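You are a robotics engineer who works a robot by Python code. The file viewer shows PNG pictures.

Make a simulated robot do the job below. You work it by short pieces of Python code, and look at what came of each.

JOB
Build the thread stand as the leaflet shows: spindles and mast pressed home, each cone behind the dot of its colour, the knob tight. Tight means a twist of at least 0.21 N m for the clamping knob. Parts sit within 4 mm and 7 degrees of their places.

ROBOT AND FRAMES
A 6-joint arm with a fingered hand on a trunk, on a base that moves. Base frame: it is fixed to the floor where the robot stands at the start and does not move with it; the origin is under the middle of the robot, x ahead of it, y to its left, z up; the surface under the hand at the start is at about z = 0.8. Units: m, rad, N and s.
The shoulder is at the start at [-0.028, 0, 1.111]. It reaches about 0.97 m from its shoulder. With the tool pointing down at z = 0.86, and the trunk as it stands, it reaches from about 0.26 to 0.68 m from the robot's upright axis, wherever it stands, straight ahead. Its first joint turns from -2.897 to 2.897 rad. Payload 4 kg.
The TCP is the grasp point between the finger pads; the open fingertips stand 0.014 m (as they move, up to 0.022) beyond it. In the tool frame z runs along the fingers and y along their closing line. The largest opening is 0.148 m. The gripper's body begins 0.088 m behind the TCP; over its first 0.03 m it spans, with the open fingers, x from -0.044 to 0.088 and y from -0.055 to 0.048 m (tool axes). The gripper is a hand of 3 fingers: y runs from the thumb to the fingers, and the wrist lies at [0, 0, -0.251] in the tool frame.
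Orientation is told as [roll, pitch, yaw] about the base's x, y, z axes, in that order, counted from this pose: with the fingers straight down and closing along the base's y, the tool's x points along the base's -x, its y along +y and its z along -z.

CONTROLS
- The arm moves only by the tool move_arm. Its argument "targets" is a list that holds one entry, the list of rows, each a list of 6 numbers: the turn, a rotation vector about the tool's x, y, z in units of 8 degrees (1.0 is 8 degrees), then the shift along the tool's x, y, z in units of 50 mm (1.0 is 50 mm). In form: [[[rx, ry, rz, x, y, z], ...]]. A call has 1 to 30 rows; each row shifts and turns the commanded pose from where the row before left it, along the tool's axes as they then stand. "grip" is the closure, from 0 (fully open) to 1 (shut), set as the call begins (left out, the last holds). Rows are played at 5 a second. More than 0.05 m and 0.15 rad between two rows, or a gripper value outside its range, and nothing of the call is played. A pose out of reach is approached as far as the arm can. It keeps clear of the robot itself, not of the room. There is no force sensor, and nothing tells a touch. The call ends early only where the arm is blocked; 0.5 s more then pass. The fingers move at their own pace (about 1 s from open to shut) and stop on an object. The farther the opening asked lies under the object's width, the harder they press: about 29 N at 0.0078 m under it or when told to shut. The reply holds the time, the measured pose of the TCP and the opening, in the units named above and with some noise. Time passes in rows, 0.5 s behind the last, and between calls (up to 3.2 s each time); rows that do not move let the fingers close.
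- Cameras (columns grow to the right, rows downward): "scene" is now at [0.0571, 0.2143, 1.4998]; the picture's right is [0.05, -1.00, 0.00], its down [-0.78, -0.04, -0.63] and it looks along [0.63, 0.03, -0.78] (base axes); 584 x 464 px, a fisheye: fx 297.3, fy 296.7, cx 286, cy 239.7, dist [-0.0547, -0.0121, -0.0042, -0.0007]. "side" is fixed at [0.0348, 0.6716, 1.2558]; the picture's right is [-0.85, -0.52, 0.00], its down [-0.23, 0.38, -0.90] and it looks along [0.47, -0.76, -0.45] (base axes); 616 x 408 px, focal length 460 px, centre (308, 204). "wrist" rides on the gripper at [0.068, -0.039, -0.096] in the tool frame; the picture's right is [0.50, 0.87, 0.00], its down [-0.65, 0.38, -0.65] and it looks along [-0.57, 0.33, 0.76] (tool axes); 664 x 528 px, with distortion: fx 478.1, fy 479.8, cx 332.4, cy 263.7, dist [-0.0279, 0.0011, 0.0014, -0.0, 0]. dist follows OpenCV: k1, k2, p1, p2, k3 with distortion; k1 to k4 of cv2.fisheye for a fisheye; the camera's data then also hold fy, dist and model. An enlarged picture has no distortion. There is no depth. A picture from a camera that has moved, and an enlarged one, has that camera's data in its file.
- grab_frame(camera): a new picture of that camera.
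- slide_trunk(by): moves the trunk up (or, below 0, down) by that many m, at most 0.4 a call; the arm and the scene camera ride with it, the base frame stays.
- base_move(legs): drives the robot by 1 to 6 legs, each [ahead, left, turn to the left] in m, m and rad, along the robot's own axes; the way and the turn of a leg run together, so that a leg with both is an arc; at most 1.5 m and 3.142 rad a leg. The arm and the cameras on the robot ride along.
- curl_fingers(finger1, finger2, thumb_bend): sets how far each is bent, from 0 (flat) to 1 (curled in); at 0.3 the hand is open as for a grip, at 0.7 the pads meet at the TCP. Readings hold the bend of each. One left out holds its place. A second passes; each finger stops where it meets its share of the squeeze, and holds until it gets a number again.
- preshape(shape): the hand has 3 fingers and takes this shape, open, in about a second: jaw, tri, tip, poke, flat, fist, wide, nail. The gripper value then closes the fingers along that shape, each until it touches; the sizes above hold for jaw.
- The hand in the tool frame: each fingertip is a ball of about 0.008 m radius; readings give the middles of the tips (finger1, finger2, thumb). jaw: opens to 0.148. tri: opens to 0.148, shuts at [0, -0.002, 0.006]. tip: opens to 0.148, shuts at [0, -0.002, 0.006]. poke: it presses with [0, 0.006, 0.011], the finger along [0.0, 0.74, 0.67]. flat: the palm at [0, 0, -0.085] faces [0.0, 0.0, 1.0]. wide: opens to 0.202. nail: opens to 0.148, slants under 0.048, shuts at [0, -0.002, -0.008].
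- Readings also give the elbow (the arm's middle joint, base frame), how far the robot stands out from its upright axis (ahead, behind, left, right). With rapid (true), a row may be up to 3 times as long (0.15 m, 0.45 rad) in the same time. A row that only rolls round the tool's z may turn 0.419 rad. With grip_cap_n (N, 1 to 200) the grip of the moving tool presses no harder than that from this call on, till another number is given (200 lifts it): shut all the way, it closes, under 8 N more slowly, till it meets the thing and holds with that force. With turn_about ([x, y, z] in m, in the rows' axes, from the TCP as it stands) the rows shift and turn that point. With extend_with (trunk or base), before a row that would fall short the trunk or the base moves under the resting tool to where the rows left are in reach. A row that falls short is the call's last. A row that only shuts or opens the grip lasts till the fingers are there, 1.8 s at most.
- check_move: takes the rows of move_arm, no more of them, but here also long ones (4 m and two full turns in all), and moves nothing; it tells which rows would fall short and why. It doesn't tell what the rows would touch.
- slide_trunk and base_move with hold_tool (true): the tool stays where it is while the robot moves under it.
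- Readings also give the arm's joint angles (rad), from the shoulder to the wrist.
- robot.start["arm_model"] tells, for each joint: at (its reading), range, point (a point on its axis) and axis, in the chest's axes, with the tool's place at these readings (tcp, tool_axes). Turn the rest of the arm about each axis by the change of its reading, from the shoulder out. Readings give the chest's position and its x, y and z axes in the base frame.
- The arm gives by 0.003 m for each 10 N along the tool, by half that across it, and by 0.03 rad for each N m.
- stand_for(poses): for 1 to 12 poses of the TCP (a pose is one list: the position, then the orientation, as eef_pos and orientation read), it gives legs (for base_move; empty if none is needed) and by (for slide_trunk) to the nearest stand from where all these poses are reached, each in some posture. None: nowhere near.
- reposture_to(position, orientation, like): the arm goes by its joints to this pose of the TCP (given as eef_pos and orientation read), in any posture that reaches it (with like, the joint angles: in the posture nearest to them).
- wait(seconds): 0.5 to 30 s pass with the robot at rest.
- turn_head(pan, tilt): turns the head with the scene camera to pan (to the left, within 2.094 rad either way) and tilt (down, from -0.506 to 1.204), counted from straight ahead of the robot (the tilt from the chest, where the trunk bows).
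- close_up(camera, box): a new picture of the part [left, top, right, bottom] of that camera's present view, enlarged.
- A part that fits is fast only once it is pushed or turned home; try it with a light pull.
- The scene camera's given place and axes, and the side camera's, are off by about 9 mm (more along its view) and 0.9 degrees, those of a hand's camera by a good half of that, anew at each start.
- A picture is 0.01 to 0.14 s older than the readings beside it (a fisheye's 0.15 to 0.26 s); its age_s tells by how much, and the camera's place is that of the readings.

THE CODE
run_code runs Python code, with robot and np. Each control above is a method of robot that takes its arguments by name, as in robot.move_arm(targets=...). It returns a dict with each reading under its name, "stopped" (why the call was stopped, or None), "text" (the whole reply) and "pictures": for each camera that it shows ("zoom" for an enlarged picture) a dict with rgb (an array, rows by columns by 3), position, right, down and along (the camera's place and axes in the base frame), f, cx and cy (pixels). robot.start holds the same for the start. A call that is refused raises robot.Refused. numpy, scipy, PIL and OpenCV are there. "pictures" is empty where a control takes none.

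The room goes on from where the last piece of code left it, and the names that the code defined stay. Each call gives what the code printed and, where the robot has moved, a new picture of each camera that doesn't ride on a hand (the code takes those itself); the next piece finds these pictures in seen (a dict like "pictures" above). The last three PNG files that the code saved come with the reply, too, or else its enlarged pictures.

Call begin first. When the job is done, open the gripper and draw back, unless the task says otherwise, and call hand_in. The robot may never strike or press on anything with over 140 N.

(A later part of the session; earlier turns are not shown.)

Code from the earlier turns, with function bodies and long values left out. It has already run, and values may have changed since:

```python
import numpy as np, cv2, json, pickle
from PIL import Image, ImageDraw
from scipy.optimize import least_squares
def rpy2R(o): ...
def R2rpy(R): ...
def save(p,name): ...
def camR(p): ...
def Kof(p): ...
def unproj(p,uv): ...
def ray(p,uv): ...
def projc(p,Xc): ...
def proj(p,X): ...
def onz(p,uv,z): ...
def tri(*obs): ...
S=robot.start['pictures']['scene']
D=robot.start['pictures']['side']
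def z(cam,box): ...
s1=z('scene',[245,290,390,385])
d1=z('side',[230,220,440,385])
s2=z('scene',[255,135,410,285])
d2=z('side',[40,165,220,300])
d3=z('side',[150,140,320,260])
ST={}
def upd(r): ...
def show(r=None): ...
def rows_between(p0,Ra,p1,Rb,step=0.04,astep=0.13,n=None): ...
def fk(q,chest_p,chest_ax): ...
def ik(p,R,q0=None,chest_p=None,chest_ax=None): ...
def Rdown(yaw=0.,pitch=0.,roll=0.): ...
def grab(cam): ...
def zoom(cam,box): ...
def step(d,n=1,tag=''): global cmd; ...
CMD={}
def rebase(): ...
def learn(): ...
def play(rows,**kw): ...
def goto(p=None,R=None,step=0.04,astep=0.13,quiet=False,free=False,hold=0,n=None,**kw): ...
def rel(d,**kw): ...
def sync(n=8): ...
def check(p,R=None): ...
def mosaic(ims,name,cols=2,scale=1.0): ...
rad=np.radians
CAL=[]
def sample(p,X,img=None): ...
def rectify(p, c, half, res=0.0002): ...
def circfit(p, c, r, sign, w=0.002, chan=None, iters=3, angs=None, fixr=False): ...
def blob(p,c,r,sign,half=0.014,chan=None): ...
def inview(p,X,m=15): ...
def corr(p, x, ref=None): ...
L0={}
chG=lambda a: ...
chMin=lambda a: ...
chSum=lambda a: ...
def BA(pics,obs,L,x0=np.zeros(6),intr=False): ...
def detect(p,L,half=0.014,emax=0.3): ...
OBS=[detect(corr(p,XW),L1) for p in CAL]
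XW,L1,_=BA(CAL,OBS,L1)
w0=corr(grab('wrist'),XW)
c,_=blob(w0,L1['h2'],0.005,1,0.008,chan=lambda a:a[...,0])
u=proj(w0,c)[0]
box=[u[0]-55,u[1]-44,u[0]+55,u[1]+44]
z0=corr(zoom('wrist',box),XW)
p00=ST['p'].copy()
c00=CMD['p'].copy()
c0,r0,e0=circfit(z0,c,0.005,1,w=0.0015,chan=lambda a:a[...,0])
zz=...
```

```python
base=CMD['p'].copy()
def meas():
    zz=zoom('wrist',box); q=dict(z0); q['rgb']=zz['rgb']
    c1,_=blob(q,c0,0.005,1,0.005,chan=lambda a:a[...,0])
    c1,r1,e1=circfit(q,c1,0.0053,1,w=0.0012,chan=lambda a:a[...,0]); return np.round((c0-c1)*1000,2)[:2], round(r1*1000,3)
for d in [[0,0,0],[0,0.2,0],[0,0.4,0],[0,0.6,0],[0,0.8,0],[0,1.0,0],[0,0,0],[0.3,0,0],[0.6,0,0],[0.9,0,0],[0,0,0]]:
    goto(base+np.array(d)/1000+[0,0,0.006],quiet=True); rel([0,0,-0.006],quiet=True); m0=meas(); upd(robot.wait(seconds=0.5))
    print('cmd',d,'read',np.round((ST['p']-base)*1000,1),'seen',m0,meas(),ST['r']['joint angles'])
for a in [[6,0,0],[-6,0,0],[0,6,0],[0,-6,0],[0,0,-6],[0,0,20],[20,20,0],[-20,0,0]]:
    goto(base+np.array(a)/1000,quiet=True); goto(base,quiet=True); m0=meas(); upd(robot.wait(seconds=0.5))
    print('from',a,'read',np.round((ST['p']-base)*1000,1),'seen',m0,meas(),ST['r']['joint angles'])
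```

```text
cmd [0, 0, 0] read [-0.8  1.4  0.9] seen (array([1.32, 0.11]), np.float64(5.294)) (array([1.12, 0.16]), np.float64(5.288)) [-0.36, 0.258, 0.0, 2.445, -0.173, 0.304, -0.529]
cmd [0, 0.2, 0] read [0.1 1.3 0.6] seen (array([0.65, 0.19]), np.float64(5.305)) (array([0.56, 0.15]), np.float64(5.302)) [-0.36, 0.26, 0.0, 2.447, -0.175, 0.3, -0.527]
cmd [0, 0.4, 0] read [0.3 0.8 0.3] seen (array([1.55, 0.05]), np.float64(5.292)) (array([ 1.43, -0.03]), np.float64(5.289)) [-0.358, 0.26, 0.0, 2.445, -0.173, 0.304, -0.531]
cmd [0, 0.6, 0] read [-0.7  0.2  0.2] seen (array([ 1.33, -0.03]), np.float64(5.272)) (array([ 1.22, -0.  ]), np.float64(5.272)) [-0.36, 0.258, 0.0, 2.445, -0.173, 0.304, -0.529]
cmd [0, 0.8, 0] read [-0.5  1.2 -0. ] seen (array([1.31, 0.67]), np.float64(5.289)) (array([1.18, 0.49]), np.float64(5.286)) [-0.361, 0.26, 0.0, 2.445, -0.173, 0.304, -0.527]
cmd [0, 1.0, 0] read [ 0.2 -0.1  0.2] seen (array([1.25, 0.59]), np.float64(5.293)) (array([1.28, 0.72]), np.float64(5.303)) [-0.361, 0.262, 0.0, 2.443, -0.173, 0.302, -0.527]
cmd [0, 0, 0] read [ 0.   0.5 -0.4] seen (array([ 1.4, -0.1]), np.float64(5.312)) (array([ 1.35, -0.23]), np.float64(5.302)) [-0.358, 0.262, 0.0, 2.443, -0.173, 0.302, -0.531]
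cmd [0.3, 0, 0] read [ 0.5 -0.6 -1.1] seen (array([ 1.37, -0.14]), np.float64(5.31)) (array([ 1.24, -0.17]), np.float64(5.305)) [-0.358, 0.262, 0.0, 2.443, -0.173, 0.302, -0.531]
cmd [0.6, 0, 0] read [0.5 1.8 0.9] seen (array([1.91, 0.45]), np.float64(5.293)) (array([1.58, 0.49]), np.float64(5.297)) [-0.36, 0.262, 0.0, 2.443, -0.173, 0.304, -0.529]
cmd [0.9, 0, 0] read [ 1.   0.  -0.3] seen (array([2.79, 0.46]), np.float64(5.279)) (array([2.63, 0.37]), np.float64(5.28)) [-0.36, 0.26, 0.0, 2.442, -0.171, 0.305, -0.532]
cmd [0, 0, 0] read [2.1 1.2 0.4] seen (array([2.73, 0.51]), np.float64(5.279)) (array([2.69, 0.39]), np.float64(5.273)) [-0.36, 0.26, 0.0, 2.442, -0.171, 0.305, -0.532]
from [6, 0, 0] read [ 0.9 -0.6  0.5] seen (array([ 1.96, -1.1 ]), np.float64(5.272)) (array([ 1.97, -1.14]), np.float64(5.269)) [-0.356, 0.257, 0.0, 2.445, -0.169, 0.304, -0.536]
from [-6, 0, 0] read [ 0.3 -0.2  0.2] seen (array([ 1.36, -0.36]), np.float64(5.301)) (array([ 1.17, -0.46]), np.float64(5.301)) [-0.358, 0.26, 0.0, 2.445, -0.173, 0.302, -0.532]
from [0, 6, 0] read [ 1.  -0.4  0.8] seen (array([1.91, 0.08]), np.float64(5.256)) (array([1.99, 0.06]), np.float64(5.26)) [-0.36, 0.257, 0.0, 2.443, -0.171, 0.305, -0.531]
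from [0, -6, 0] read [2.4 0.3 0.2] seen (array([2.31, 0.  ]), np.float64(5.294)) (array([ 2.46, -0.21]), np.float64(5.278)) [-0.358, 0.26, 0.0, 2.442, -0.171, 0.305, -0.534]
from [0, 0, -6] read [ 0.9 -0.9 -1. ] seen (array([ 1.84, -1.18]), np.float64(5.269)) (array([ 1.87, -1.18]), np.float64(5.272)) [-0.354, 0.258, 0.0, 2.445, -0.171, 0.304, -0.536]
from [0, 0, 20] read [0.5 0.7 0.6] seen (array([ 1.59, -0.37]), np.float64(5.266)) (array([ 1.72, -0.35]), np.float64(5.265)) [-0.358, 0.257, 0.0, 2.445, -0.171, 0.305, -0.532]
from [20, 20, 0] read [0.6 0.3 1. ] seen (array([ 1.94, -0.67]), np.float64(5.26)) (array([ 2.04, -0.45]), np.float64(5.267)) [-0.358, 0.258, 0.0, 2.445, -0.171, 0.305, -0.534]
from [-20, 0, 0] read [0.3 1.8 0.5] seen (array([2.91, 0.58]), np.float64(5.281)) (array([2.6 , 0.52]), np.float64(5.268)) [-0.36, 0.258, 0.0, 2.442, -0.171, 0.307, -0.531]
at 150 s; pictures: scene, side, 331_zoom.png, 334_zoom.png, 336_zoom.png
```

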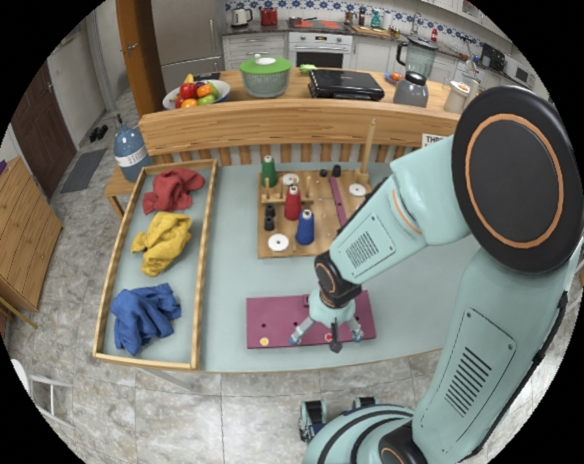

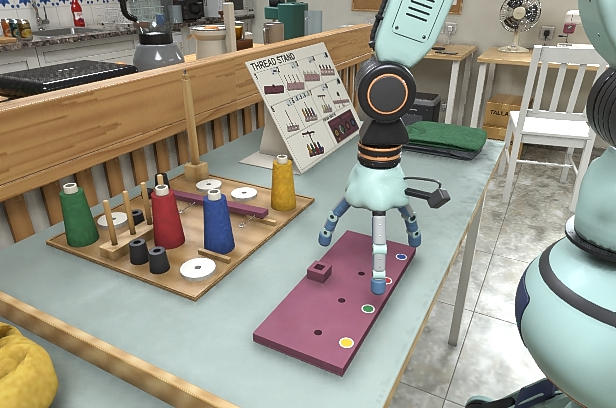

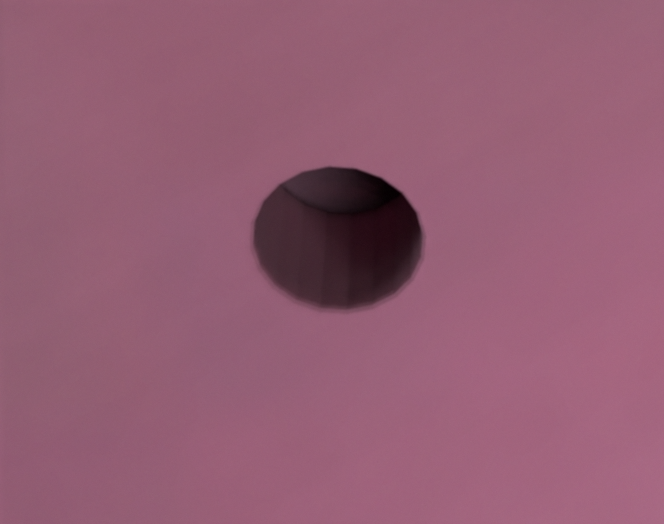

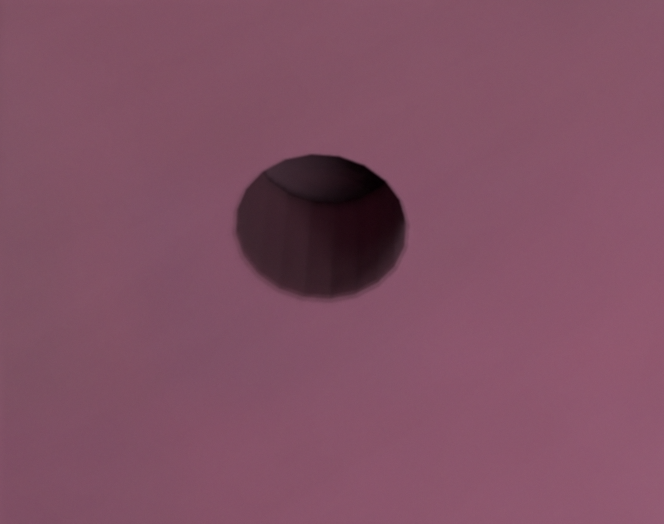

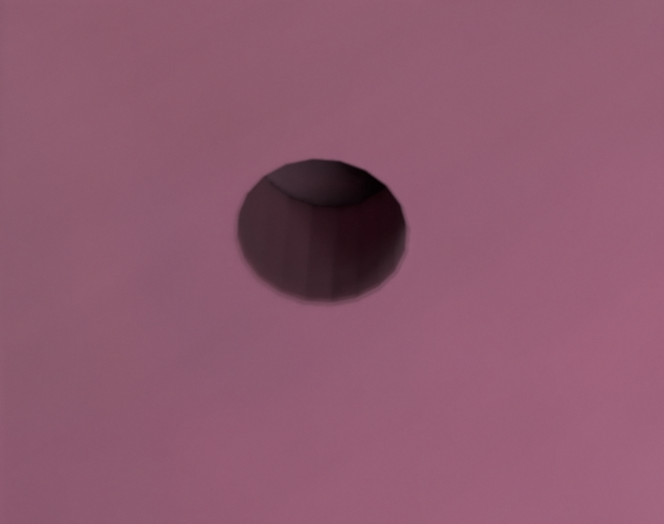

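```python
def BA2(pics,obs,L,x0=np.zeros(6),intr=False,spx=0.15,st=0.0006,sr=0.0004):
    keys=list(L.keys()); n=len(pics); nk=len(keys)
    def f(v):
        x=v[:6]; LL=v[6:6+3*nk].reshape(-1,3); N=v[6+3*nk:6+3*nk+6*n].reshape(n,6); it=v[6+3*nk+6*n:]; res=[]
        for j,(p,o) in enumerate(zip(pics,obs)):
            q=corr(p,x+N[j])
            if intr: q['f']=p['f']*(1+it[0]); q['fy']=p['fy']*(1+it[0]); q['cx']=p['cx']+it[1]*100; q['cy']=p['cy']+it[2]*100
            ks=list(o.keys()); res.append((proj(q,[LL[keys.index(k)] for k in ks])-np.array([o[k][0] for k in ks])).ravel()/spx)
        res.append((N[:,:3]/sr).ravel()); res.append((N[:,3:]/st).ravel())
        return np.concatenate(res)
    s=least_squares(f,np.r_[x0,np.concatenate([L[k] for k in keys]),np.zeros(6*n),np.zeros(3 if intr else 0)],loss='soft_l1',f_scale=2,x_scale=1e-3)
    v=s.x; m=len(s.fun)-6*n
    print('px rms',np.sqrt(np.mean(s.fun[:m]**2))*spx,'rot rms',np.sqrt(np.mean(s.fun[m:m+3*n]**2))*sr,'t rms',np.sqrt(np.mean(s.fun[m+3*n:]**2))*st,'x',v[:6]*1000,'intr',v[6+3*nk+6*n:])
    cov=np.linalg.pinv(s.jac.T@s.jac); print('sd',np.sqrt(np.diag(cov))[:9]*1000)
    return v[:6],{k:v[6+3*i:9+3*i] for i,k in enumerate(keys)}
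_=BA2(CAL,OBS,L1,intr=True)
XW,L1=BA2(CAL,OBS,L1)
for k,v in L1.items(): print(k,v)
print([np.linalg.norm(L1['h%d'%i]-L1['h%d'%(i+1)]) for i in range(3)])
goto([0.33,0.12,1.03],Rdown(rad(-30)))
TR=[]
for P,y in [([0.42,0.2,1.03],-30),([0.45,0.02,1.05],0),([0.55,0.03,1.06],20),([0.58,0.15,1.05],-40),([0.55,0.3,1.03],-85)]:
    goto(P,Rdown(rad(y))); upd(robot.wait(seconds=0.6)); TR.append(grab('wrist'))
goto([0.40,0.0,1.08],Rdown(rad(-30)))
mosaic(TR,'a.png',cols=2)
```

```text
px rms 0.08055118136899335 rot rms 0.0002512870746331832 t rms 0.0005969096735183965 x [ 2.6755 -1.7546  9.8728 -1.3856  0.8707 -1.0651] intr [-0.0017 -0.008  -0.0078]
sd [1.9572 1.2931 1.5658 0.3778 0.6365 1.2216 0.3157 0.5915 1.1211]
px rms 0.0838987955481452 rot rms 0.00026458862733527786 t rms 0.000590736115923122 x [ 1.4062 -1.1789 10.5318 -1.1224  1.0544 -1.5305] intr []
sd [0.5433 1.2506 1.5312 0.3557 0.6006 1.0161 0.3103 0.5767 1.0891]
h0 [0.2824 0.254  0.8176]
d0 [0.2409 0.2514 0.8179]
h1 [0.2873 0.1769 0.8176]
d1 [0.2458 0.1743 0.8179]
h2 [0.2921 0.0997 0.8175]
d2 [0.2506 0.0971 0.8179]
h3 [0.297  0.0226 0.8175]
d3 [0.2555 0.02   0.8179]
[np.float64(0.0772611402135805), np.float64(0.07730908848704672), np.float64(0.07729532719499797)]
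goto [0.33 0.12 1.03] err mm [ 2.2 -1.5  0. ] ang [-0.001  0.     0.002] open 0.1479
goto [0.42 0.2  1.03] err mm [-0.2  0.1 -2.8] ang [-0.006  0.004  0.001] open 0.1479
goto [0.45 0.02 1.05] err mm [ 0.1 -1.4 -0.4] ang [0.002 0.003 0.001] open 0.1479
goto [0.55 0.03 1.06] err mm [ 0.9  0.5 -0.3] ang [-0.004  0.004 -0.002] open 0.1479
goto [0.58 0.15 1.05] err mm [ 2.   1.3 -1.1] ang [ 0.001  0.004 -0.001] open 0.1479
goto [0.55 0.3  1.03] err mm [ 0.1  1.1 -1.7] ang [-0.006 -0.001  0.001] open 0.1479
goto [0.4  0.   1.08] err mm [ 1.4 -1.5 -0.8] ang [0.001 0.002 0.002] open 0.1479
at 165 s; pictures: scene, side, a.png
```

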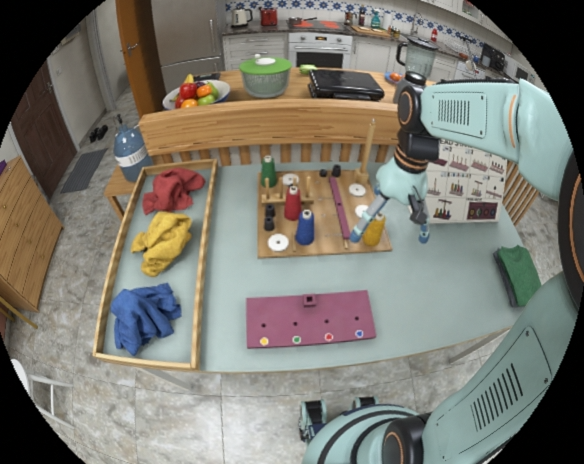

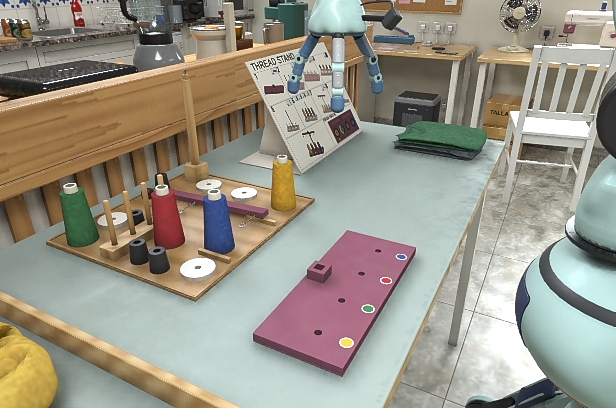

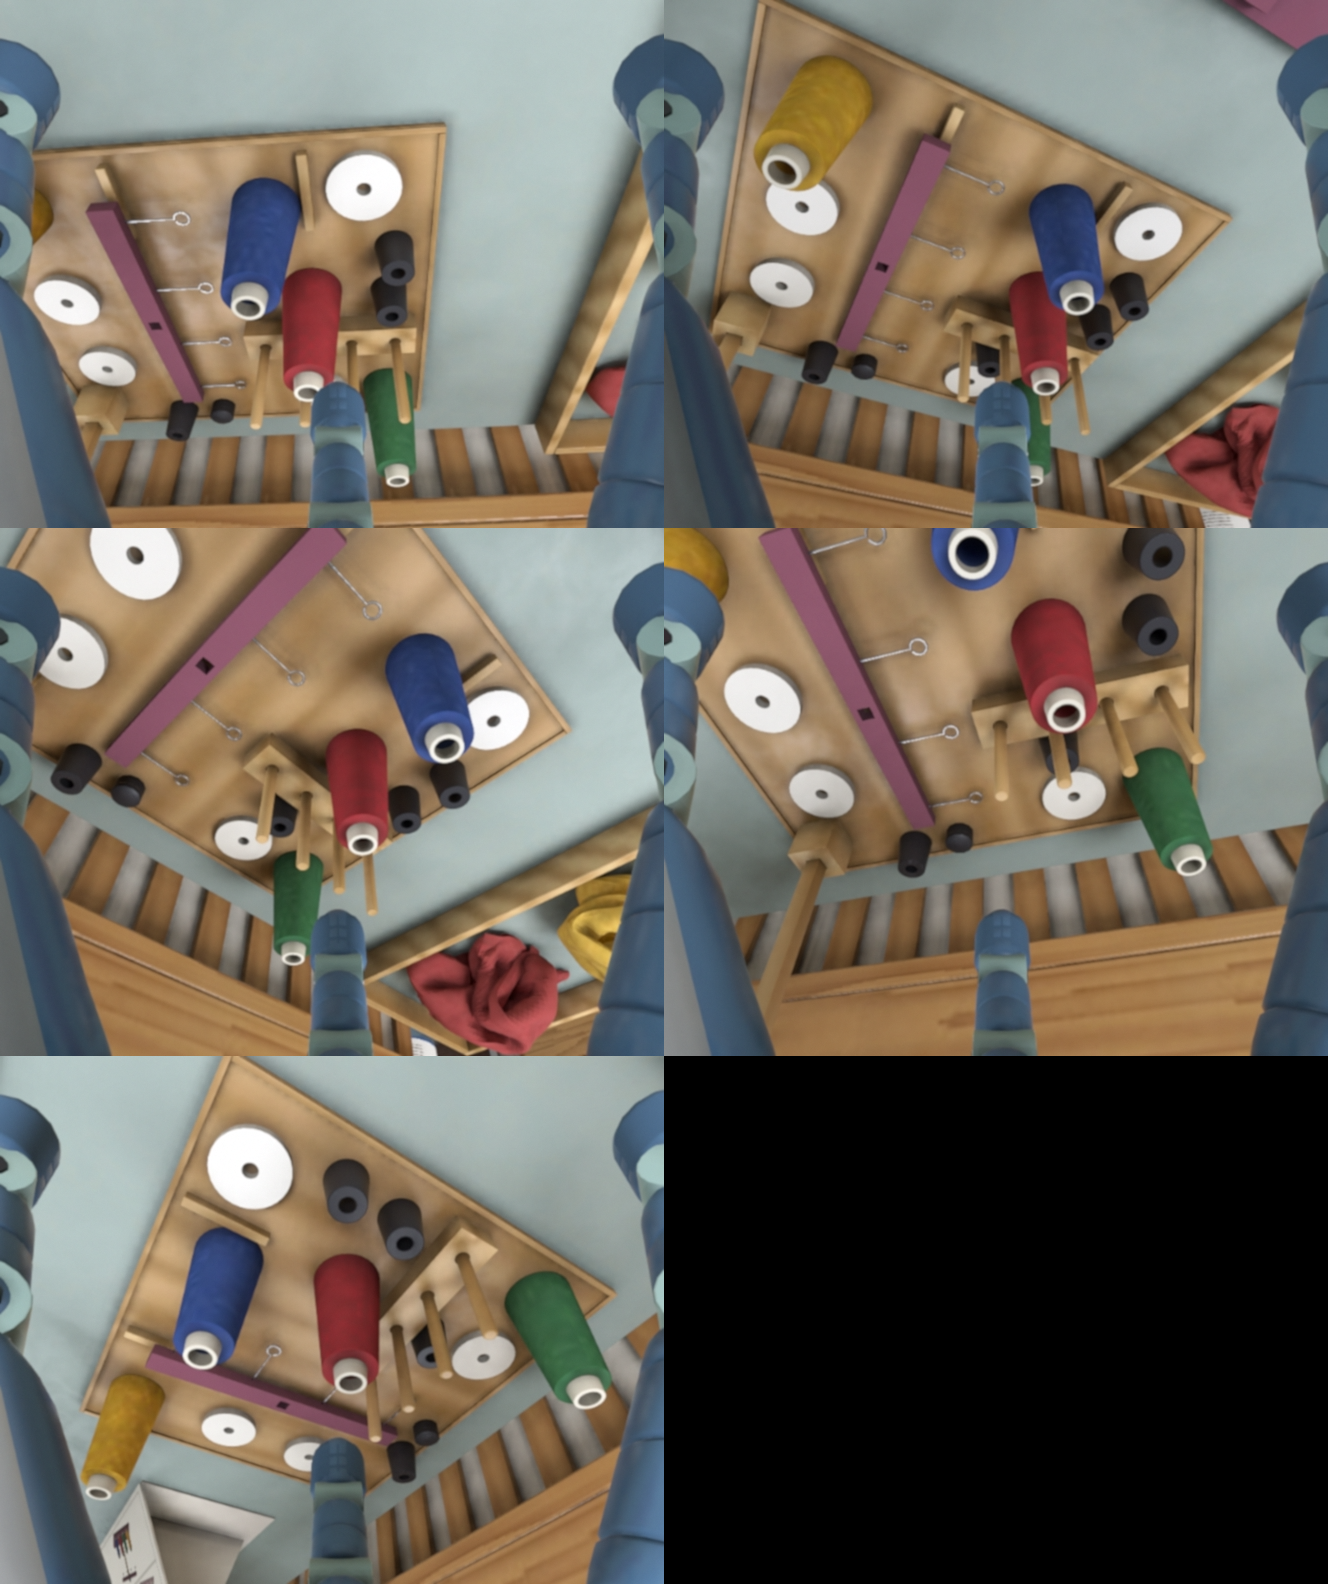

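```python
clk={'disc1':{0:(364,188),1:(484,235),2:(494,192),4:(250,114)},
'disc2':{2:(243,313),3:(410,269),4:(483,302)},
'disc3':{0:(107,369),1:(117,286),2:(65,126),3:(158,266)},
'disc4':{0:(67,303),1:(138,207),2:(135,27),3:(98,173),4:(228,374)},
'blue':{0:(248,304),1:(414,299),2:(446,219),3:(308,24),4:(201,299)},
'red':{1:(381,383),2:(363,315),3:(403,186),4:(351,325)},
'green':{0:(398,480),2:(293,429),3:(526,336),4:(589,340)},
'yellow':{1:(118,171),4:(98,437)},
'holdA':{0:(398,272),1:(470,310),2:(455,268),3:(497,35),4:(347,149)},
'holdB':{0:(392,316),1:(437,341),2:(408,296),3:(494,107),4:(405,187)},
'holdC':{1:(326,369),2:(281,299),4:(431,302)},
'holdD':{0:(178,435),1:(150,375),2:(67,253),3:(248,341),4:(404,420)},
'knob':{0:(223,415),1:(199,371),2:(125,267),3:(296,314),4:(427,381)},
'sp4':{0:(255,426),1:(300,399),2:(262,309),3:(337,269),4:(375,382)},
'sp3':{2:(302,338),3:(400,255),4:(408,352)},
'sp2':{2:(339,362),3:(467,243),4:(446,319)},
'sp1':{0:(405,421),1:(421,431),2:(372,383),3:(534,230),4:(491,278)},
'barhole':{0:(155,326),1:(218,267),2:(204,137),3:(202,186),4:(283,349)}}
TRc=[corr(p,XW) for p in TR]
T0={}
for k,o in clk.items():
    T0[k],e=tri(*[(TRc[j],u) for j,u in o.items()]); print(k,T0[k],e)
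ims=[]
for k in ['disc1','disc2','disc3','disc4','blue','red','green','yellow','holdA','holdB','holdC','holdD']:
    j=list(clk[k].keys())[-1]; ims.append(rectify(TRc[j],T0[k],0.035,0.00025))
mosaic(ims,'a.png',cols=4)
```

```text
disc1 [0.5352 0.2218 0.8143] [0.002, 0.0011, 0.0008, 0.0012]
disc2 [0.7999 0.1842 0.8171] [0.0001, 0.0002, 0.0002]
disc3 [ 0.7562 -0.0436  0.8129] [0.0015, 0.0014, 0.0013, 0.0004]
disc4 [ 0.655  -0.0497  0.8149] [0.0019, 0.0009, 0.001, 0.0005, 0.0013]
blue [0.5568 0.1446 0.9152] [0.002, 0.0014, 0.0017, 0.0005, 0.0018]
red [0.6482 0.1784 0.9163] [0.0023, 0.0013, 0.0009, 0.0012]
green [0.7918 0.258  0.9165] [0.0014, 0.0006, 0.0008, 0.0011]
yellow [ 0.5533 -0.0572  0.9183] [0.0006, 0.0006]
holdA [0.5971 0.2495 0.8413] [0.0026, 0.0006, 0.0017, 0.0034, 0.0013]
holdB [0.6456 0.2489 0.8427] [0.0018, 0.0008, 0.0016, 0.0005, 0.0015]
holdC [0.7362 0.1754 0.8445] [0.0016, 0.0014, 0.001]
holdD [0.8402 0.0199 0.8412] [0.0013, 0.0015, 0.001, 0.0014, 0.0018]
knob [0.8353 0.0681 0.82  ] [0.0024, 0.0012, 0.0005, 0.0009, 0.0019]
sp4 [0.7052 0.1317 0.9108] [0.0015, 0.0002, 0.0009, 0.0012, 0.0012]
sp3 [0.7024 0.1732 0.9118] [0.0002, 0.0006, 0.0003]
sp2 [0.6997 0.2148 0.9125] [0.0005, 0.0006, 0.0008]
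sp1 [0.6984 0.2568 0.9101] [0.0008, 0.0009, 0.0007, 0.0001, 0.0013]
barhole [0.6767 0.0306 0.8242] [0.0017, 0.0005, 0.0006, 0.0007, 0.0014]
at 165 s; pictures: a.png
```

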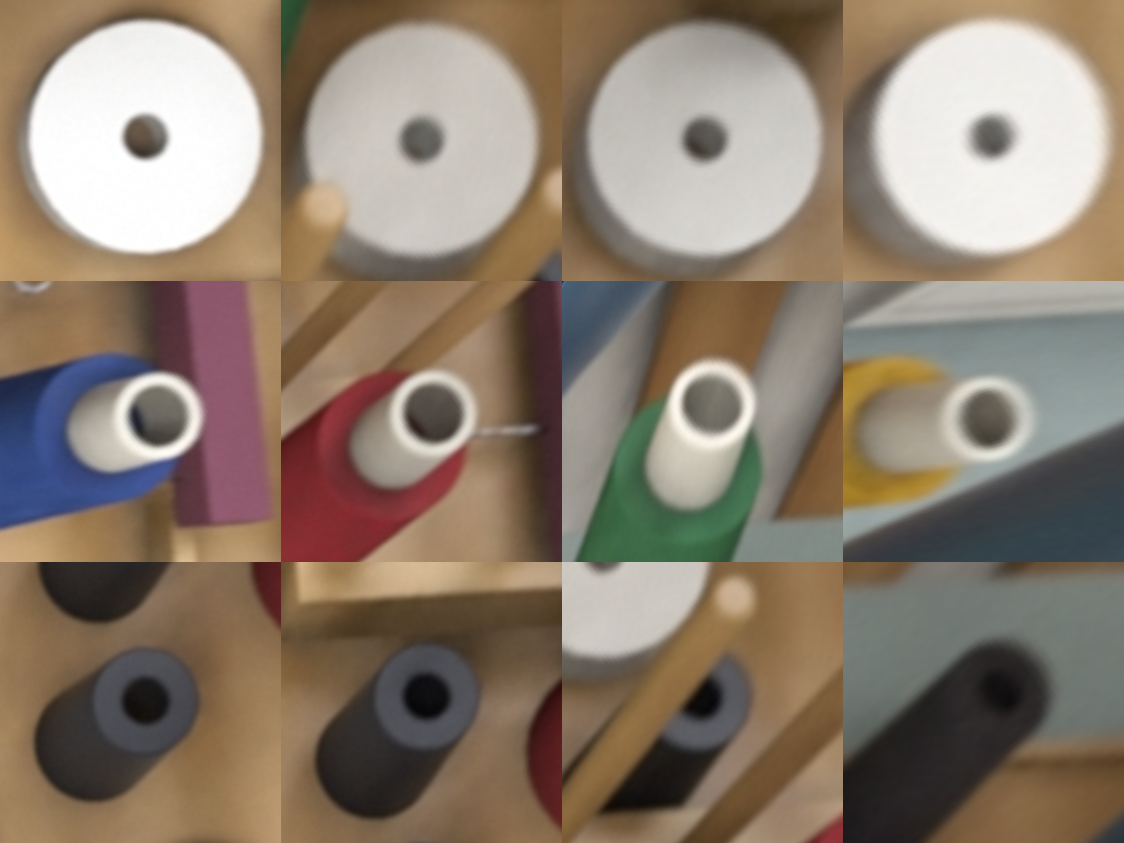

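```python
XC={'wrist':XW,'side':np.zeros(6),'scene':np.zeros(6)}
RAD={**{'h%d'%i:(0.0053,1,'r') for i in range(4)},**{'d%d'%i:(0.0095,-1,'g') for i in range(4)},
 **{'disc%d'%i:(0.0058,1,'m') for i in range(1,5)},**{k:(0.0078,1,'m') for k in ['blue','red','green','yellow']},**{k:(0.0058,1,'m') for k in ['holdA','holdB']}}
CH={'r':lambda a:a[...,0],'g':chG,'m':lambda a:a.mean(-1)}
def det1(p,k,c,half=0.006):
    r,sg,ch=RAD[k]
    c1,s=blob(p,c,r,sg,half,chan=chSum if ch=='g' else CH[ch])
    c2,r2,e=circfit(p,c1,r,sg,w=0.0015,chan=CH[ch]); return proj(p,c2)[0],r2,e,s
TOBS=[{} for _ in TR]
for k,o in clk.items():
    if k in RAD:
        for j,u in o.items():
            d=det1(TRc[j],k,onz(TRc[j],u,T0[k][2]),0.003)
            if d[2]<0.3: TOBS[j][k]=d
LL={**L1,**{k:T0[k] for k in RAD if k in T0}}
XW2,LL=BA2(CAL+TR,OBS+TOBS,LL,XW)
for k,v in LL.items(): print(k,v)
# rough side / scene corrections from the earlier clicks
def fitcam(items,ref):
    f=lambda x:np.concatenate([(proj(corr(p,x,ref),LL[k])[0]-np.array(u))/p['f']*500 for p,k,u in items])
    s=least_squares(f,np.zeros(6),x_scale=1e-3,loss='soft_l1',f_scale=0.3); print('fit',s.x*1000,'rms',np.sqrt(np.mean(s.fun**2))); return s.x
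XC['side']=fitcam([(d1,'h0',(265.5,278)),(d1,'h1',(324,198.5)),(d1,'h2',(373,132)),(d1,'h3',(414.5,76)),(d1,'d0',(336,303)),(d1,'d3',(471.5,90.5)),(d2,'green',(127,62)),(d2,'red',(403,67)),(d2,'blue',(563,80)),(d2,'disc1',(513,309)),(d2,'disc2',(259,162)),(d2,'disc3',(546,58)),(d3,'yellow',(468,56)),(d3,'disc4',(339,179))],D)
XC['scene']=fitcam([(s1,'h0',(101.5,285.5)),(s1,'h1',(217.5,284)),(s1,'h2',(333.5,283)),(s1,'h3',(449,281)),(s1,'d0',(100,351)),(s1,'d3',(461,346)),(s2,'green',(92,190)),(s2,'red',(175,303)),(s2,'blue',(218,387)),(s2,'disc1',(117,483)),(s2,'disc2',(165,269)),(s2,'disc3',(397,311)),(s2,'yellow',(478,402)),(s2,'disc4',(418,388))],S)
```

```text
px rms 0.08592576359211439 rot rms 0.00029816836816629175 t rms 0.0005978245112599593 x [ 0.9791 -0.8574 10.1206 -1.2237  0.6543 -2.4034] intr []
sd [0.4706 1.1118 1.3311 0.3377 0.5819 0.9263 0.29   0.5094 1.0399]
h0 [0.2822 0.2545 0.8169]
d0 [0.2405 0.2519 0.8172]
h1 [0.2872 0.177  0.8168]
d1 [0.2454 0.1744 0.8172]
h2 [0.2921 0.0995 0.8168]
d2 [0.2503 0.0969 0.8172]
h3 [0.297  0.022  0.8168]
d3 [0.2552 0.0193 0.8172]
disc1 [0.5353 0.2218 0.8142]
disc2 [0.8013 0.1841 0.8144]
disc3 [ 0.7549 -0.0438  0.8146]
disc4 [ 0.6556 -0.0505  0.8143]
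blue [0.5567 0.1446 0.9178]
red [0.6481 0.1785 0.9178]
green [0.7924 0.258  0.918 ]
yellow [ 0.5458 -0.0552  0.9281]
holdA [0.5963 0.2499 0.8421]
holdB [0.6464 0.2487 0.842 ]
fit [ 0.2743 -7.0952  0.5592 -3.4698  2.8314  5.1147] rms 0.8930971008092261
fit [  4.479    8.873   -3.1269   2.9729   1.6718 -17.8173] rms 0.4498605834584361
at 165 s; pictures: none, as the robot has not moved
```

```python
XC['wrist']=XW=XW2
LL['yellow']=np.array([0.553,-0.057,0.918])
def cgrab(cam):
    p=grab(cam); q=corr(p,XC[cam]); q['ref']=p; return q
def zoomat(cam,X,half=0.03,g=None,off=(0,0)):
    g=cgrab(cam) if g is None else g
    X=np.array(X,float); u=proj(g,X)[0]+np.array(off); h,w=g['rgb'].shape[:2]
    hp=max(half*g['f']/np.linalg.norm(X-g['position']),h/12.); hw=hp*w/h
    u[0]=np.clip(u[0],hw,w-hw) if hw<w/2 else w/2; u[1]=np.clip(u[1],hp,h-hp) if hp<h/2 else h/2
    zz=zoom(cam,[max(0,u[0]-hw),max(0,u[1]-hp),min(w,u[0]+hw),min(h,u[1]+hp)])
    q=corr(zz,XC[cam],g['ref']); q['raw']=zz; q['ref']=g['ref']; return q
goto([0.35,-0.2,1.08],Rdown(rad(-30))); upd(robot.wait(seconds=0.6))
ZO={'side':[],'scene':[]}
for cam in ['side','scene']:
    g=cgrab(cam)
    for k in LL:
        zz=zoomat(cam,LL[k],0.03,g); d=det1(zz,k,LL[k],0.012 if k=='yellow' else 0.006)
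        if d[2]<0.25 and abs(d[1]-RAD[k][0])<0.0006: ZO[cam].append((zz['raw'],zz['ref'],k,d[0]))
        print(cam,k,np.round(d[0]-proj(zz,LL[k])[0],1),np.round(d[1:],4))
save(zz,'a.png')
```

```text
goto [ 0.35 -0.2   1.08] err mm [ 0.3  1.3 -0.6] ang [ 0.002  0.003 -0.   ] open 0.1479
side h0 [-0.2  1.2] [0.0054 0.0487 0.9581]
side d0 [0.9 1.2] [0.0095 0.0467 0.967 ]
side h1 [0.2 0.3] [0.0054 0.0495 0.9609]
side d1 [0.9 0.4] [0.0095 0.0488 0.6774]
side h2 [ 0.1 -0.1] [0.0054 0.0521 0.9717]
side d2 [ 0.8 -0. ] [0.0095 0.0485 0.5275]
side h3 [ 0.4 -0.5] [0.0054 0.0469 0.9665]
side d3 [ 0.8 -0.2] [0.0095 0.0503 0.5668]
side disc1 [0.2 1.1] [0.0058 0.0468 0.9842]
side disc2 [-2.4 -0.2] [0.0057 0.1273 0.5557]
side disc3 [-0.6  0.2] [0.0058 0.0459 0.973 ]
side disc4 [0.3 0.1] [0.0057 0.0553 0.9667]
side blue [ 1.2 -0.7] [0.0077 0.0492 0.6735]
side red [-0.4 -1.3] [0.0077 0.0488 0.3902]
side green [-3.2 -1.6] [0.0077 0.0468 0.364 ]
side yellow [ 0.3 -0.5] [0.0077 0.0578 0.4989]
side holdA [-0.9  0.4] [0.0065 0.0983 0.9174]
side holdB [-1.4 -0.8] [0.0062 0.1814 0.9291]
scene h0 [0.6 1.1] [0.0054 0.0473 0.9441]
scene d0 [0.3 1.1] [0.0094 0.0435 0.9748]
scene h1 [0.4 0.8] [0.0053 0.0502 0.9487]
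scene d1 [0.1 0.6] [0.0094 0.05   0.6976]
scene h2 [0.6 0.7] [0.0054 0.0518 0.9514]
scene d2 [0.6 1. ] [0.0095 0.0472 0.5608]
scene h3 [0.7 0.4] [0.0054 0.0534 0.9463]
scene d3 [0.6 0.6] [0.0095 0.0437 0.6086]
scene disc1 [0.7 2.9] [0.0057 0.0735 0.9498]
scene disc2 [0.8 1.1] [0.0057 0.0947 0.9455]
scene disc3 [1.8 0.3] [0.0057 0.0961 0.9498]
scene disc4 [1.5 0.5] [0.0057 0.1046 0.9553]
scene blue [-0.1  2.9] [0.0077 0.0526 0.6146]
scene red [-0.3  1.9] [0.0076 0.0807 0.4994]
scene green [-0.2  1.4] [0.0076 0.1014 0.5304]
scene yellow [0.4 0.6] [0.0077 0.1024 0.7541]
scene holdA [0.4 2.5] [0.0059 0.0862 0.9524]
scene holdB [0.4 2.1] [0.0058 0.1065 0.953 ]
at 167 s; pictures: scene, side, a.png
```

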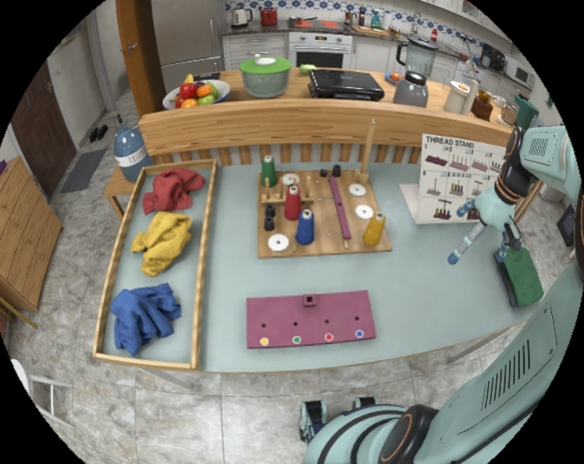

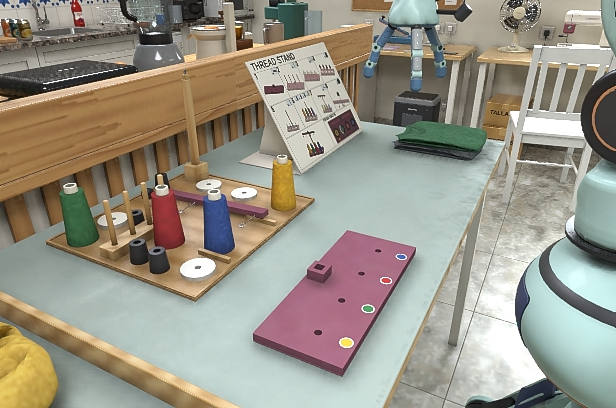

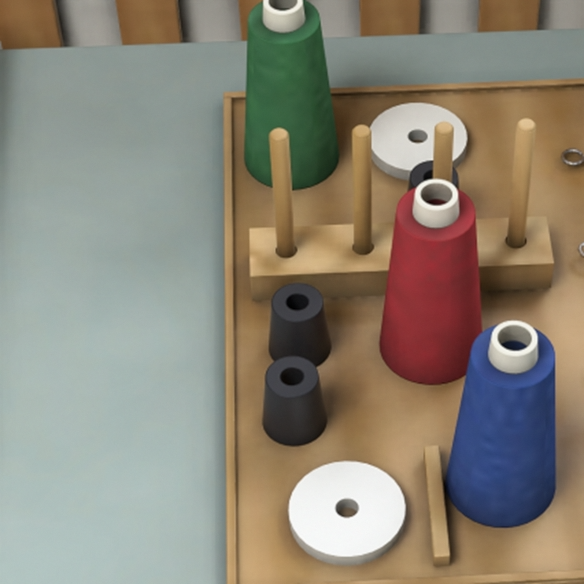

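```python
def BA3():
    keys=list(LL.keys()); nk=len(keys); pics=CAL+TR; obs=OBS+TOBS; n=len(pics)
    def f(v):
        x=v[:18].reshape(3,6); P=v[18:18+3*nk].reshape(-1,3); N=v[18+3*nk:].reshape(n,6); res=[]
        for j,(p,o) in enumerate(zip(pics,obs)):
            ks=[k for k in o.keys() if k!='yellow' or j==16]; res.append((proj(corr(p,x[0]+N[j]),[P[keys.index(k)] for k in ks])-np.array([o[k][0] for k in ks])).ravel()/0.12)
        for i,cam in enumerate(['side','scene']):
            for raw,ref,k,u in ZO[cam]:
                if k.startswith('hold') and cam=='side': continue
                res.append((proj(corr(raw,x[1+i],ref),P[keys.index(k)])[0]-u)/0.3)
        res.append((N[:,:3]/0.0004).ravel()); res.append((N[:,3:]/0.0006).ravel())
        return np.concatenate(res)
    s=least_squares(f,np.r_[XC['wrist'],XC['side'],XC['scene'],np.concatenate([LL[k] for k in keys]),np.zeros(6*n)],loss='soft_l1',f_scale=2,x_scale=1e-3,max_nfev=15)
    print('rms',np.sqrt(np.mean(s.fun**2)),np.abs(s.fun).max()); v=s.x
    return v[:18].reshape(3,6),{k:v[18+3*i:21+3*i] for i,k in enumerate(keys)}
x,LL=BA3(); XC['wrist'],XC['side'],XC['scene']=x; XW=XC['wrist']; print(x*1000)
for k,v in LL.items(): print(k,v)
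pickle.dump((XC,LL),open('cal.pkl','wb'))
gs=cgrab('side'); gc=cgrab('scene')
a1=zoomat('side',[0.70,0.21,0.865],0.06,gs); a2=zoomat('side',[0.33,0.14,0.82],0.03,gs); a3=zoomat('side',[0.235,0.29,0.81],0.03,gs); a4=zoomat('side',[0.82,-0.08,1.06],0.03,gs)
mosaic([a1,a2,a3,a4],'a.png')
```

```text
rms 0.7742432278353214 2.60718640689485
[[  0.9329  -0.5863   9.6301  -1.2788   0.6747  -3.1073]
 [  1.1049  -6.2968  -0.2224  -4.1848   3.6028   6.0775]
 [  4.0841   7.2449  -2.134    4.005    0.7004 -18.6779]]
h0 [0.2822 0.2548 0.8169]
d0 [0.2404 0.2522 0.8172]
h1 [0.2872 0.1772 0.8169]
d1 [0.2454 0.1745 0.8172]
h2 [0.2921 0.0994 0.8169]
d2 [0.2503 0.0968 0.8172]
h3 [0.2971 0.0218 0.8169]
d3 [0.2553 0.0191 0.8173]
disc1 [0.5348 0.2219 0.8139]
disc2 [0.8015 0.1842 0.8141]
disc3 [ 0.7553 -0.0444  0.8142]
disc4 [ 0.6556 -0.0511  0.814 ]
blue [0.5562 0.1445 0.9178]
red [0.6479 0.1785 0.9179]
green [0.7924 0.2584 0.9181]
yellow [ 0.5532 -0.0574  0.9179]
holdA [0.5958 0.2501 0.8419]
holdB [0.6461 0.249  0.8418]
at 167 s; pictures: a.png
```

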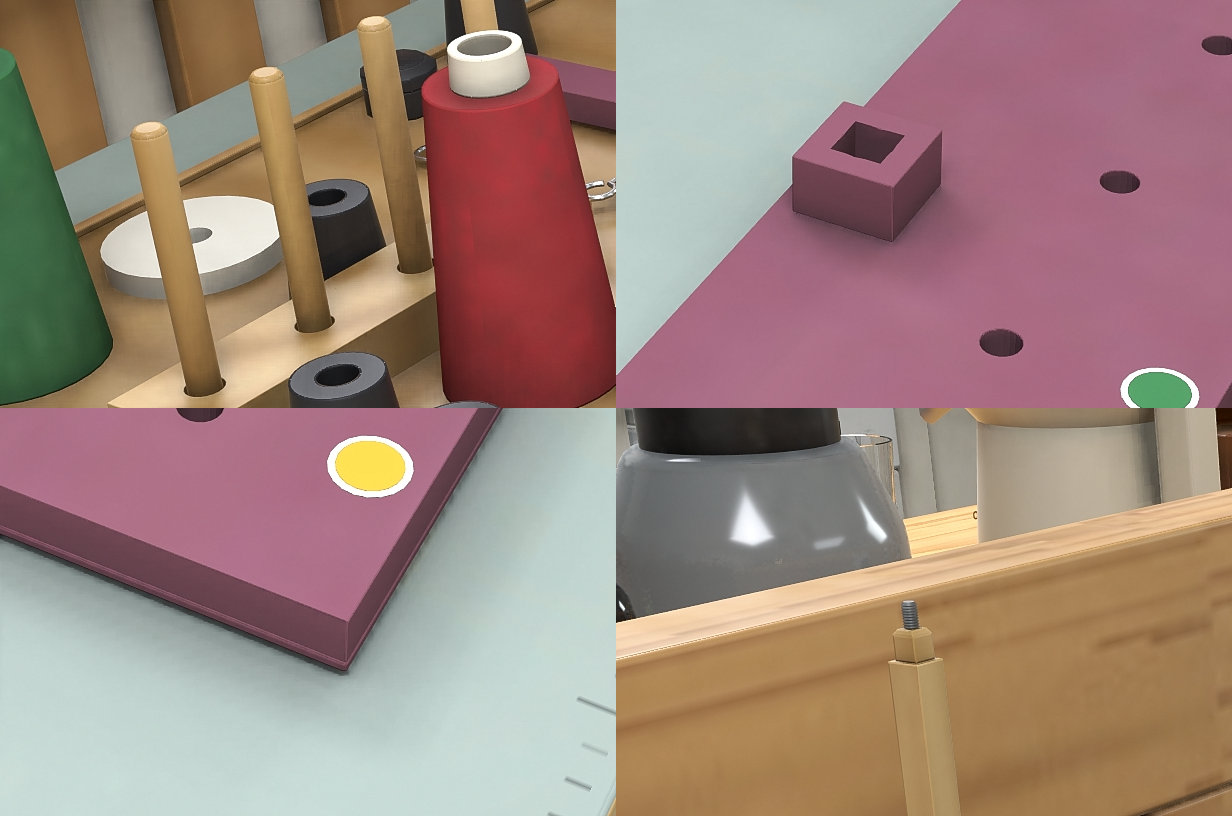

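```python
goto([0.33,0.2,1.0],Rdown(rad(-30)))
HS={}
gs=cgrab('side')
for sh in ['jaw','tri','tip','nail']:
    upd(robot.preshape(shape=sh)); ims=[]
    for g in [0,0.3,0.5,0.7,0.85,1.0]:
        play([[0]*6]*3,grip=g); r=ST['r']; print(sh,g,r['opening'],r['bend'],r['fingertips'])
        if g in (0.5,0.85): ims.append(zoomat('side',CMD['p']+[0,0,0.04],0.07,gs))
    HS[sh]=ims
mosaic(HS['jaw']+HS['tri']+HS['tip']+HS['nail'],'a.png',cols=2,scale=0.8)
upd(robot.preshape(shape='jaw'))
```

```text
goto [0.33 0.2  1.  ] err mm [-0.2 -0.8 -2. ] ang [-0.006  0.005  0.001] open 0.1479
jaw 0 0.1479 [0.3, 0.3, 0.3] [[0.0706, 0.0405, 0.0059], [-0.0709, 0.0414, 0.0054], [-0.0002, -0.082, 0.0064]]
jaw 0.3 0.101 [0.42, 0.42, 0.44] [[0.0522, 0.0298, 0.0062], [-0.0521, 0.0303, 0.0061], [-0.0001, -0.0583, 0.0055]]
jaw 0.5 0.0734 [0.5, 0.5, 0.5] [[0.039, 0.0224, 0.0062], [-0.0389, 0.0222, 0.0061], [-0.0004, -0.0446, 0.0064]]
jaw 0.7 0.0444 [0.58, 0.58, 0.58] [[0.0245, 0.0152, 0.0057], [-0.0267, 0.0147, 0.0065], [0.0006, -0.0304, 0.0059]]
jaw 0.85 0.0215 [0.65, 0.64, 0.64] [[0.0162, 0.0087, 0.0058], [-0.0162, 0.0079, 0.0064], [-0.0002, -0.0184, 0.0058]]
jaw 1.0 0.0 [0.71, 0.71, 0.7] [[0.0054, 0.0028, 0.0064], [-0.005, 0.0033, 0.0058], [0.0001, -0.0066, 0.0045]]
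tri 0 0.1472 [0.3, 0.3, 0.3] [[0.0709, 0.041, 0.0064], [-0.0708, 0.0413, 0.0061], [0.0003, -0.0826, 0.0058]]
tri 0.3 0.1018 [0.42, 0.42, 0.43] [[0.0513, 0.0299, 0.0063], [-0.0519, 0.0303, 0.0052], [-0.0003, -0.0602, 0.0061]]
tri 0.5 0.0737 [0.5, 0.5, 0.5] [[0.0388, 0.0218, 0.0054], [-0.0377, 0.022, 0.005], [-0.0002, -0.0447, 0.0063]]
tri 0.7 0.0443 [0.59, 0.59, 0.58] [[0.0249, 0.0147, 0.005], [-0.025, 0.0153, 0.0061], [0.0005, -0.0299, 0.0065]]
tri 0.85 0.022 [0.65, 0.65, 0.64] [[0.016, 0.0085, 0.0062], [-0.015, 0.0089, 0.0055], [0.0005, -0.0194, 0.0061]]
tri 1.0 0.0 [0.71, 0.71, 0.7] [[0.0042, 0.004, 0.0054], [-0.005, 0.0047, 0.0051], [0.0008, -0.0044, 0.006]]
tip 0 0.1473 [0.3, 0.3, 0.3] [[0.0701, 0.041, 0.0067], [-0.0705, 0.041, 0.0064], [0.0004, -0.0818, 0.0053]]
tip 0.3 0.1014 [0.42, 0.42, 0.43] [[0.0518, 0.0299, 0.0067], [-0.052, 0.0301, 0.006], [0.0, -0.0592, 0.0059]]
tip 0.5 0.073 [0.5, 0.51, 0.5] [[0.0384, 0.0217, 0.0065], [-0.0384, 0.021, 0.0049], [0.0003, -0.0434, 0.0056]]
tip 0.7 0.0454 [0.58, 0.58, 0.57] [[0.026, 0.0149, 0.0057], [-0.0265, 0.0151, 0.0065], [-0.0006, -0.0299, 0.0063]]
tip 0.85 0.0223 [0.64, 0.65, 0.64] [[0.0158, 0.0094, 0.0044], [-0.016, 0.0086, 0.0061], [-0.0001, -0.0193, 0.0059]]
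tip 1.0 0.0001 [0.71, 0.71, 0.7] [[0.0047, 0.0042, 0.0058], [-0.0046, 0.0043, 0.0072], [0.0008, -0.0041, 0.0068]]
nail 0 0.1473 [0.3, 0.3, 0.3] [[0.071, 0.0416, 0.0058], [-0.071, 0.0411, 0.0062], [0.0003, -0.0815, 0.0061]]
nail 0.3 0.1024 [0.42, 0.42, 0.43] [[0.0512, 0.0306, 0.0056], [-0.0508, 0.0292, 0.0058], [0.0002, -0.0599, 0.0063]]
nail 0.5 0.0736 [0.5, 0.5, 0.5] [[0.0398, 0.0218, 0.0067], [-0.0388, 0.0219, 0.0065], [0.0003, -0.0455, 0.0063]]
nail 0.7 0.0466 [0.62, 0.62, 0.51] [[0.0261, 0.0155, -0.0075], [-0.0254, 0.0148, -0.0078], [-0.0002, -0.0301, -0.008]]
nail 0.85 0.0216 [0.7, 0.7, 0.57] [[0.0166, 0.0093, -0.0087], [-0.0166, 0.0087, -0.0078], [-0.0003, -0.0187, -0.0078]]
nail 1.0 0.0 [0.75, 0.75, 0.83] [[0.0055, 0.0046, -0.0079], [-0.0055, 0.0045, -0.0078], [-0.0005, -0.0057, -0.0081]]
at 209 s; pictures: scene, side, a.png
```

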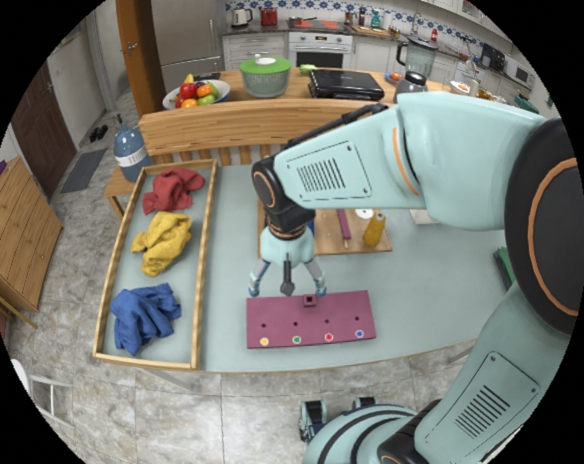

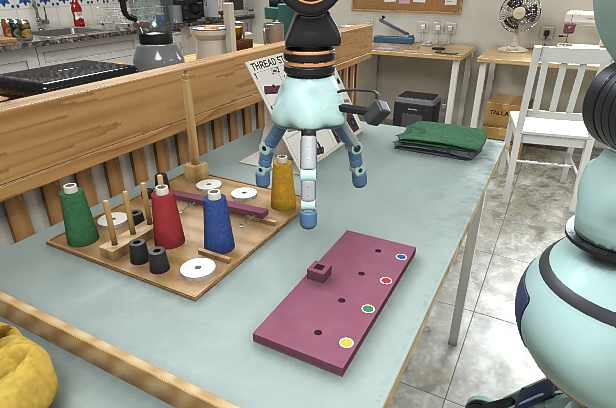

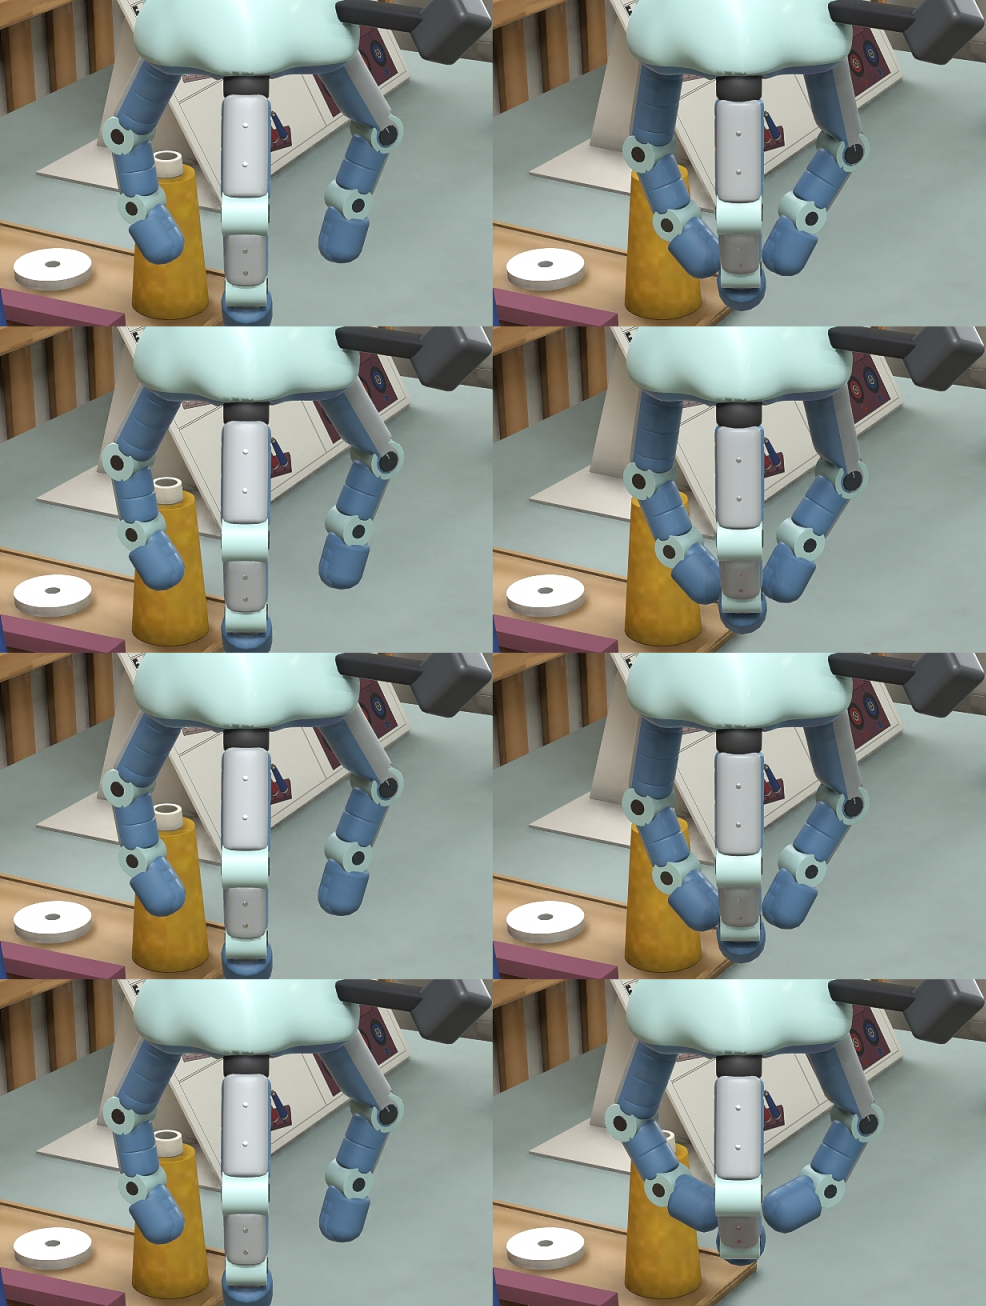

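```python
goto([0.35,-0.2,1.08],Rdown(rad(-30))); upd(robot.wait(seconds=0.6))
gs=cgrab('side'); gc=cgrab('scene')
def grid(p,name=None,stepx=50):
    im=Image.fromarray(p['rgb'] if isinstance(p,dict) else p).copy(); d=ImageDraw.Draw(im)
    for x in range(0,im.size[0],stepx): d.line([x,0,x,6],fill=(255,255,0)); d.text((x+2,6),str(x),fill=(255,255,0))
    for y in range(0,im.size[1],stepx): d.line([0,y,6,y],fill=(255,255,0)); d.text((8,y-4),str(y),fill=(255,255,0))
    a=np.array(im)
    if name: save(a,name)
    return a
def draw(p,lines,col=(255,0,0),img=None):
    a=(p['rgb'] if img is None else img).copy()
    for L in lines:
        u=proj(p,L)
        if len(u)==1: cv2.drawMarker(a,tuple(np.round(u[0]).astype(int).tolist()),col,cv2.MARKER_CROSS,9,1)
        else: cv2.polylines(a,[np.round(u*16).astype(np.int32)],False,col,1,cv2.LINE_AA,4)
    return a
for uv in [(517,310),(520,280),(545,255),(566,225),(575,210),(580,130),(570,290)]:
    o,d=ray(gs,uv); print(uv,o+d*(0-o[1])/d[1])
for uv in [(380,407),(440,280),(505,143)]: print('edge side',onz(gs,uv,0.8))
for uv in [(200,371),(300,373),(400,364),(450,355)]: print('edge scene',onz(gc,uv,0.8))
for uv in [(230,164),(300,164),(400,165)]: print('far edge',onz(gc,uv,0.8))
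m1=zoomat('side',[0.83,-0.08,1.05],0.03,gs); m2=zoomat('scene',[0.83,-0.08,1.05],0.03,gc)
m3=zoomat('side',[0.83,-0.08,0.84],0.03,gs); m4=zoomat('scene',[0.83,-0.08,0.84],0.03,gc)
mosaic([grid(m1),grid(m2),grid(m3),grid(m4)],'a.png')
```

```text
goto [ 0.35 -0.2   1.08] err mm [ 2.4 -0.5  1.4] ang [0.003 0.005 0.001] open 0.1473
(517, 310) [0.0631 0.     0.7709]
(520, 280) [0.0692 0.     0.8268]
(545, 255) [0.045  0.     0.8807]
(566, 225) [0.0294 0.     0.9357]
(575, 210) [0.0239 0.     0.9608]
(580, 130) [0.0433 0.     1.0713]
(570, 290) [0.0017 0.     0.8343]
edge side [0.1666 0.3084 0.8   ]
edge side [0.1834 0.0262 0.8   ]
edge side [ 0.2293 -0.7575  0.8   ]
edge scene [0.1587 0.4102 0.8   ]
edge scene [0.1645 0.1679 0.8   ]
edge scene [ 0.1684 -0.0861  0.8   ]
edge scene [ 0.1697 -0.2436  0.8   ]
far edge [0.9077 0.412  0.8   ]
far edge [0.9037 0.148  0.8   ]
far edge [ 0.9284 -0.2591  0.8   ]
at 213 s; pictures: scene, side, a.png
```

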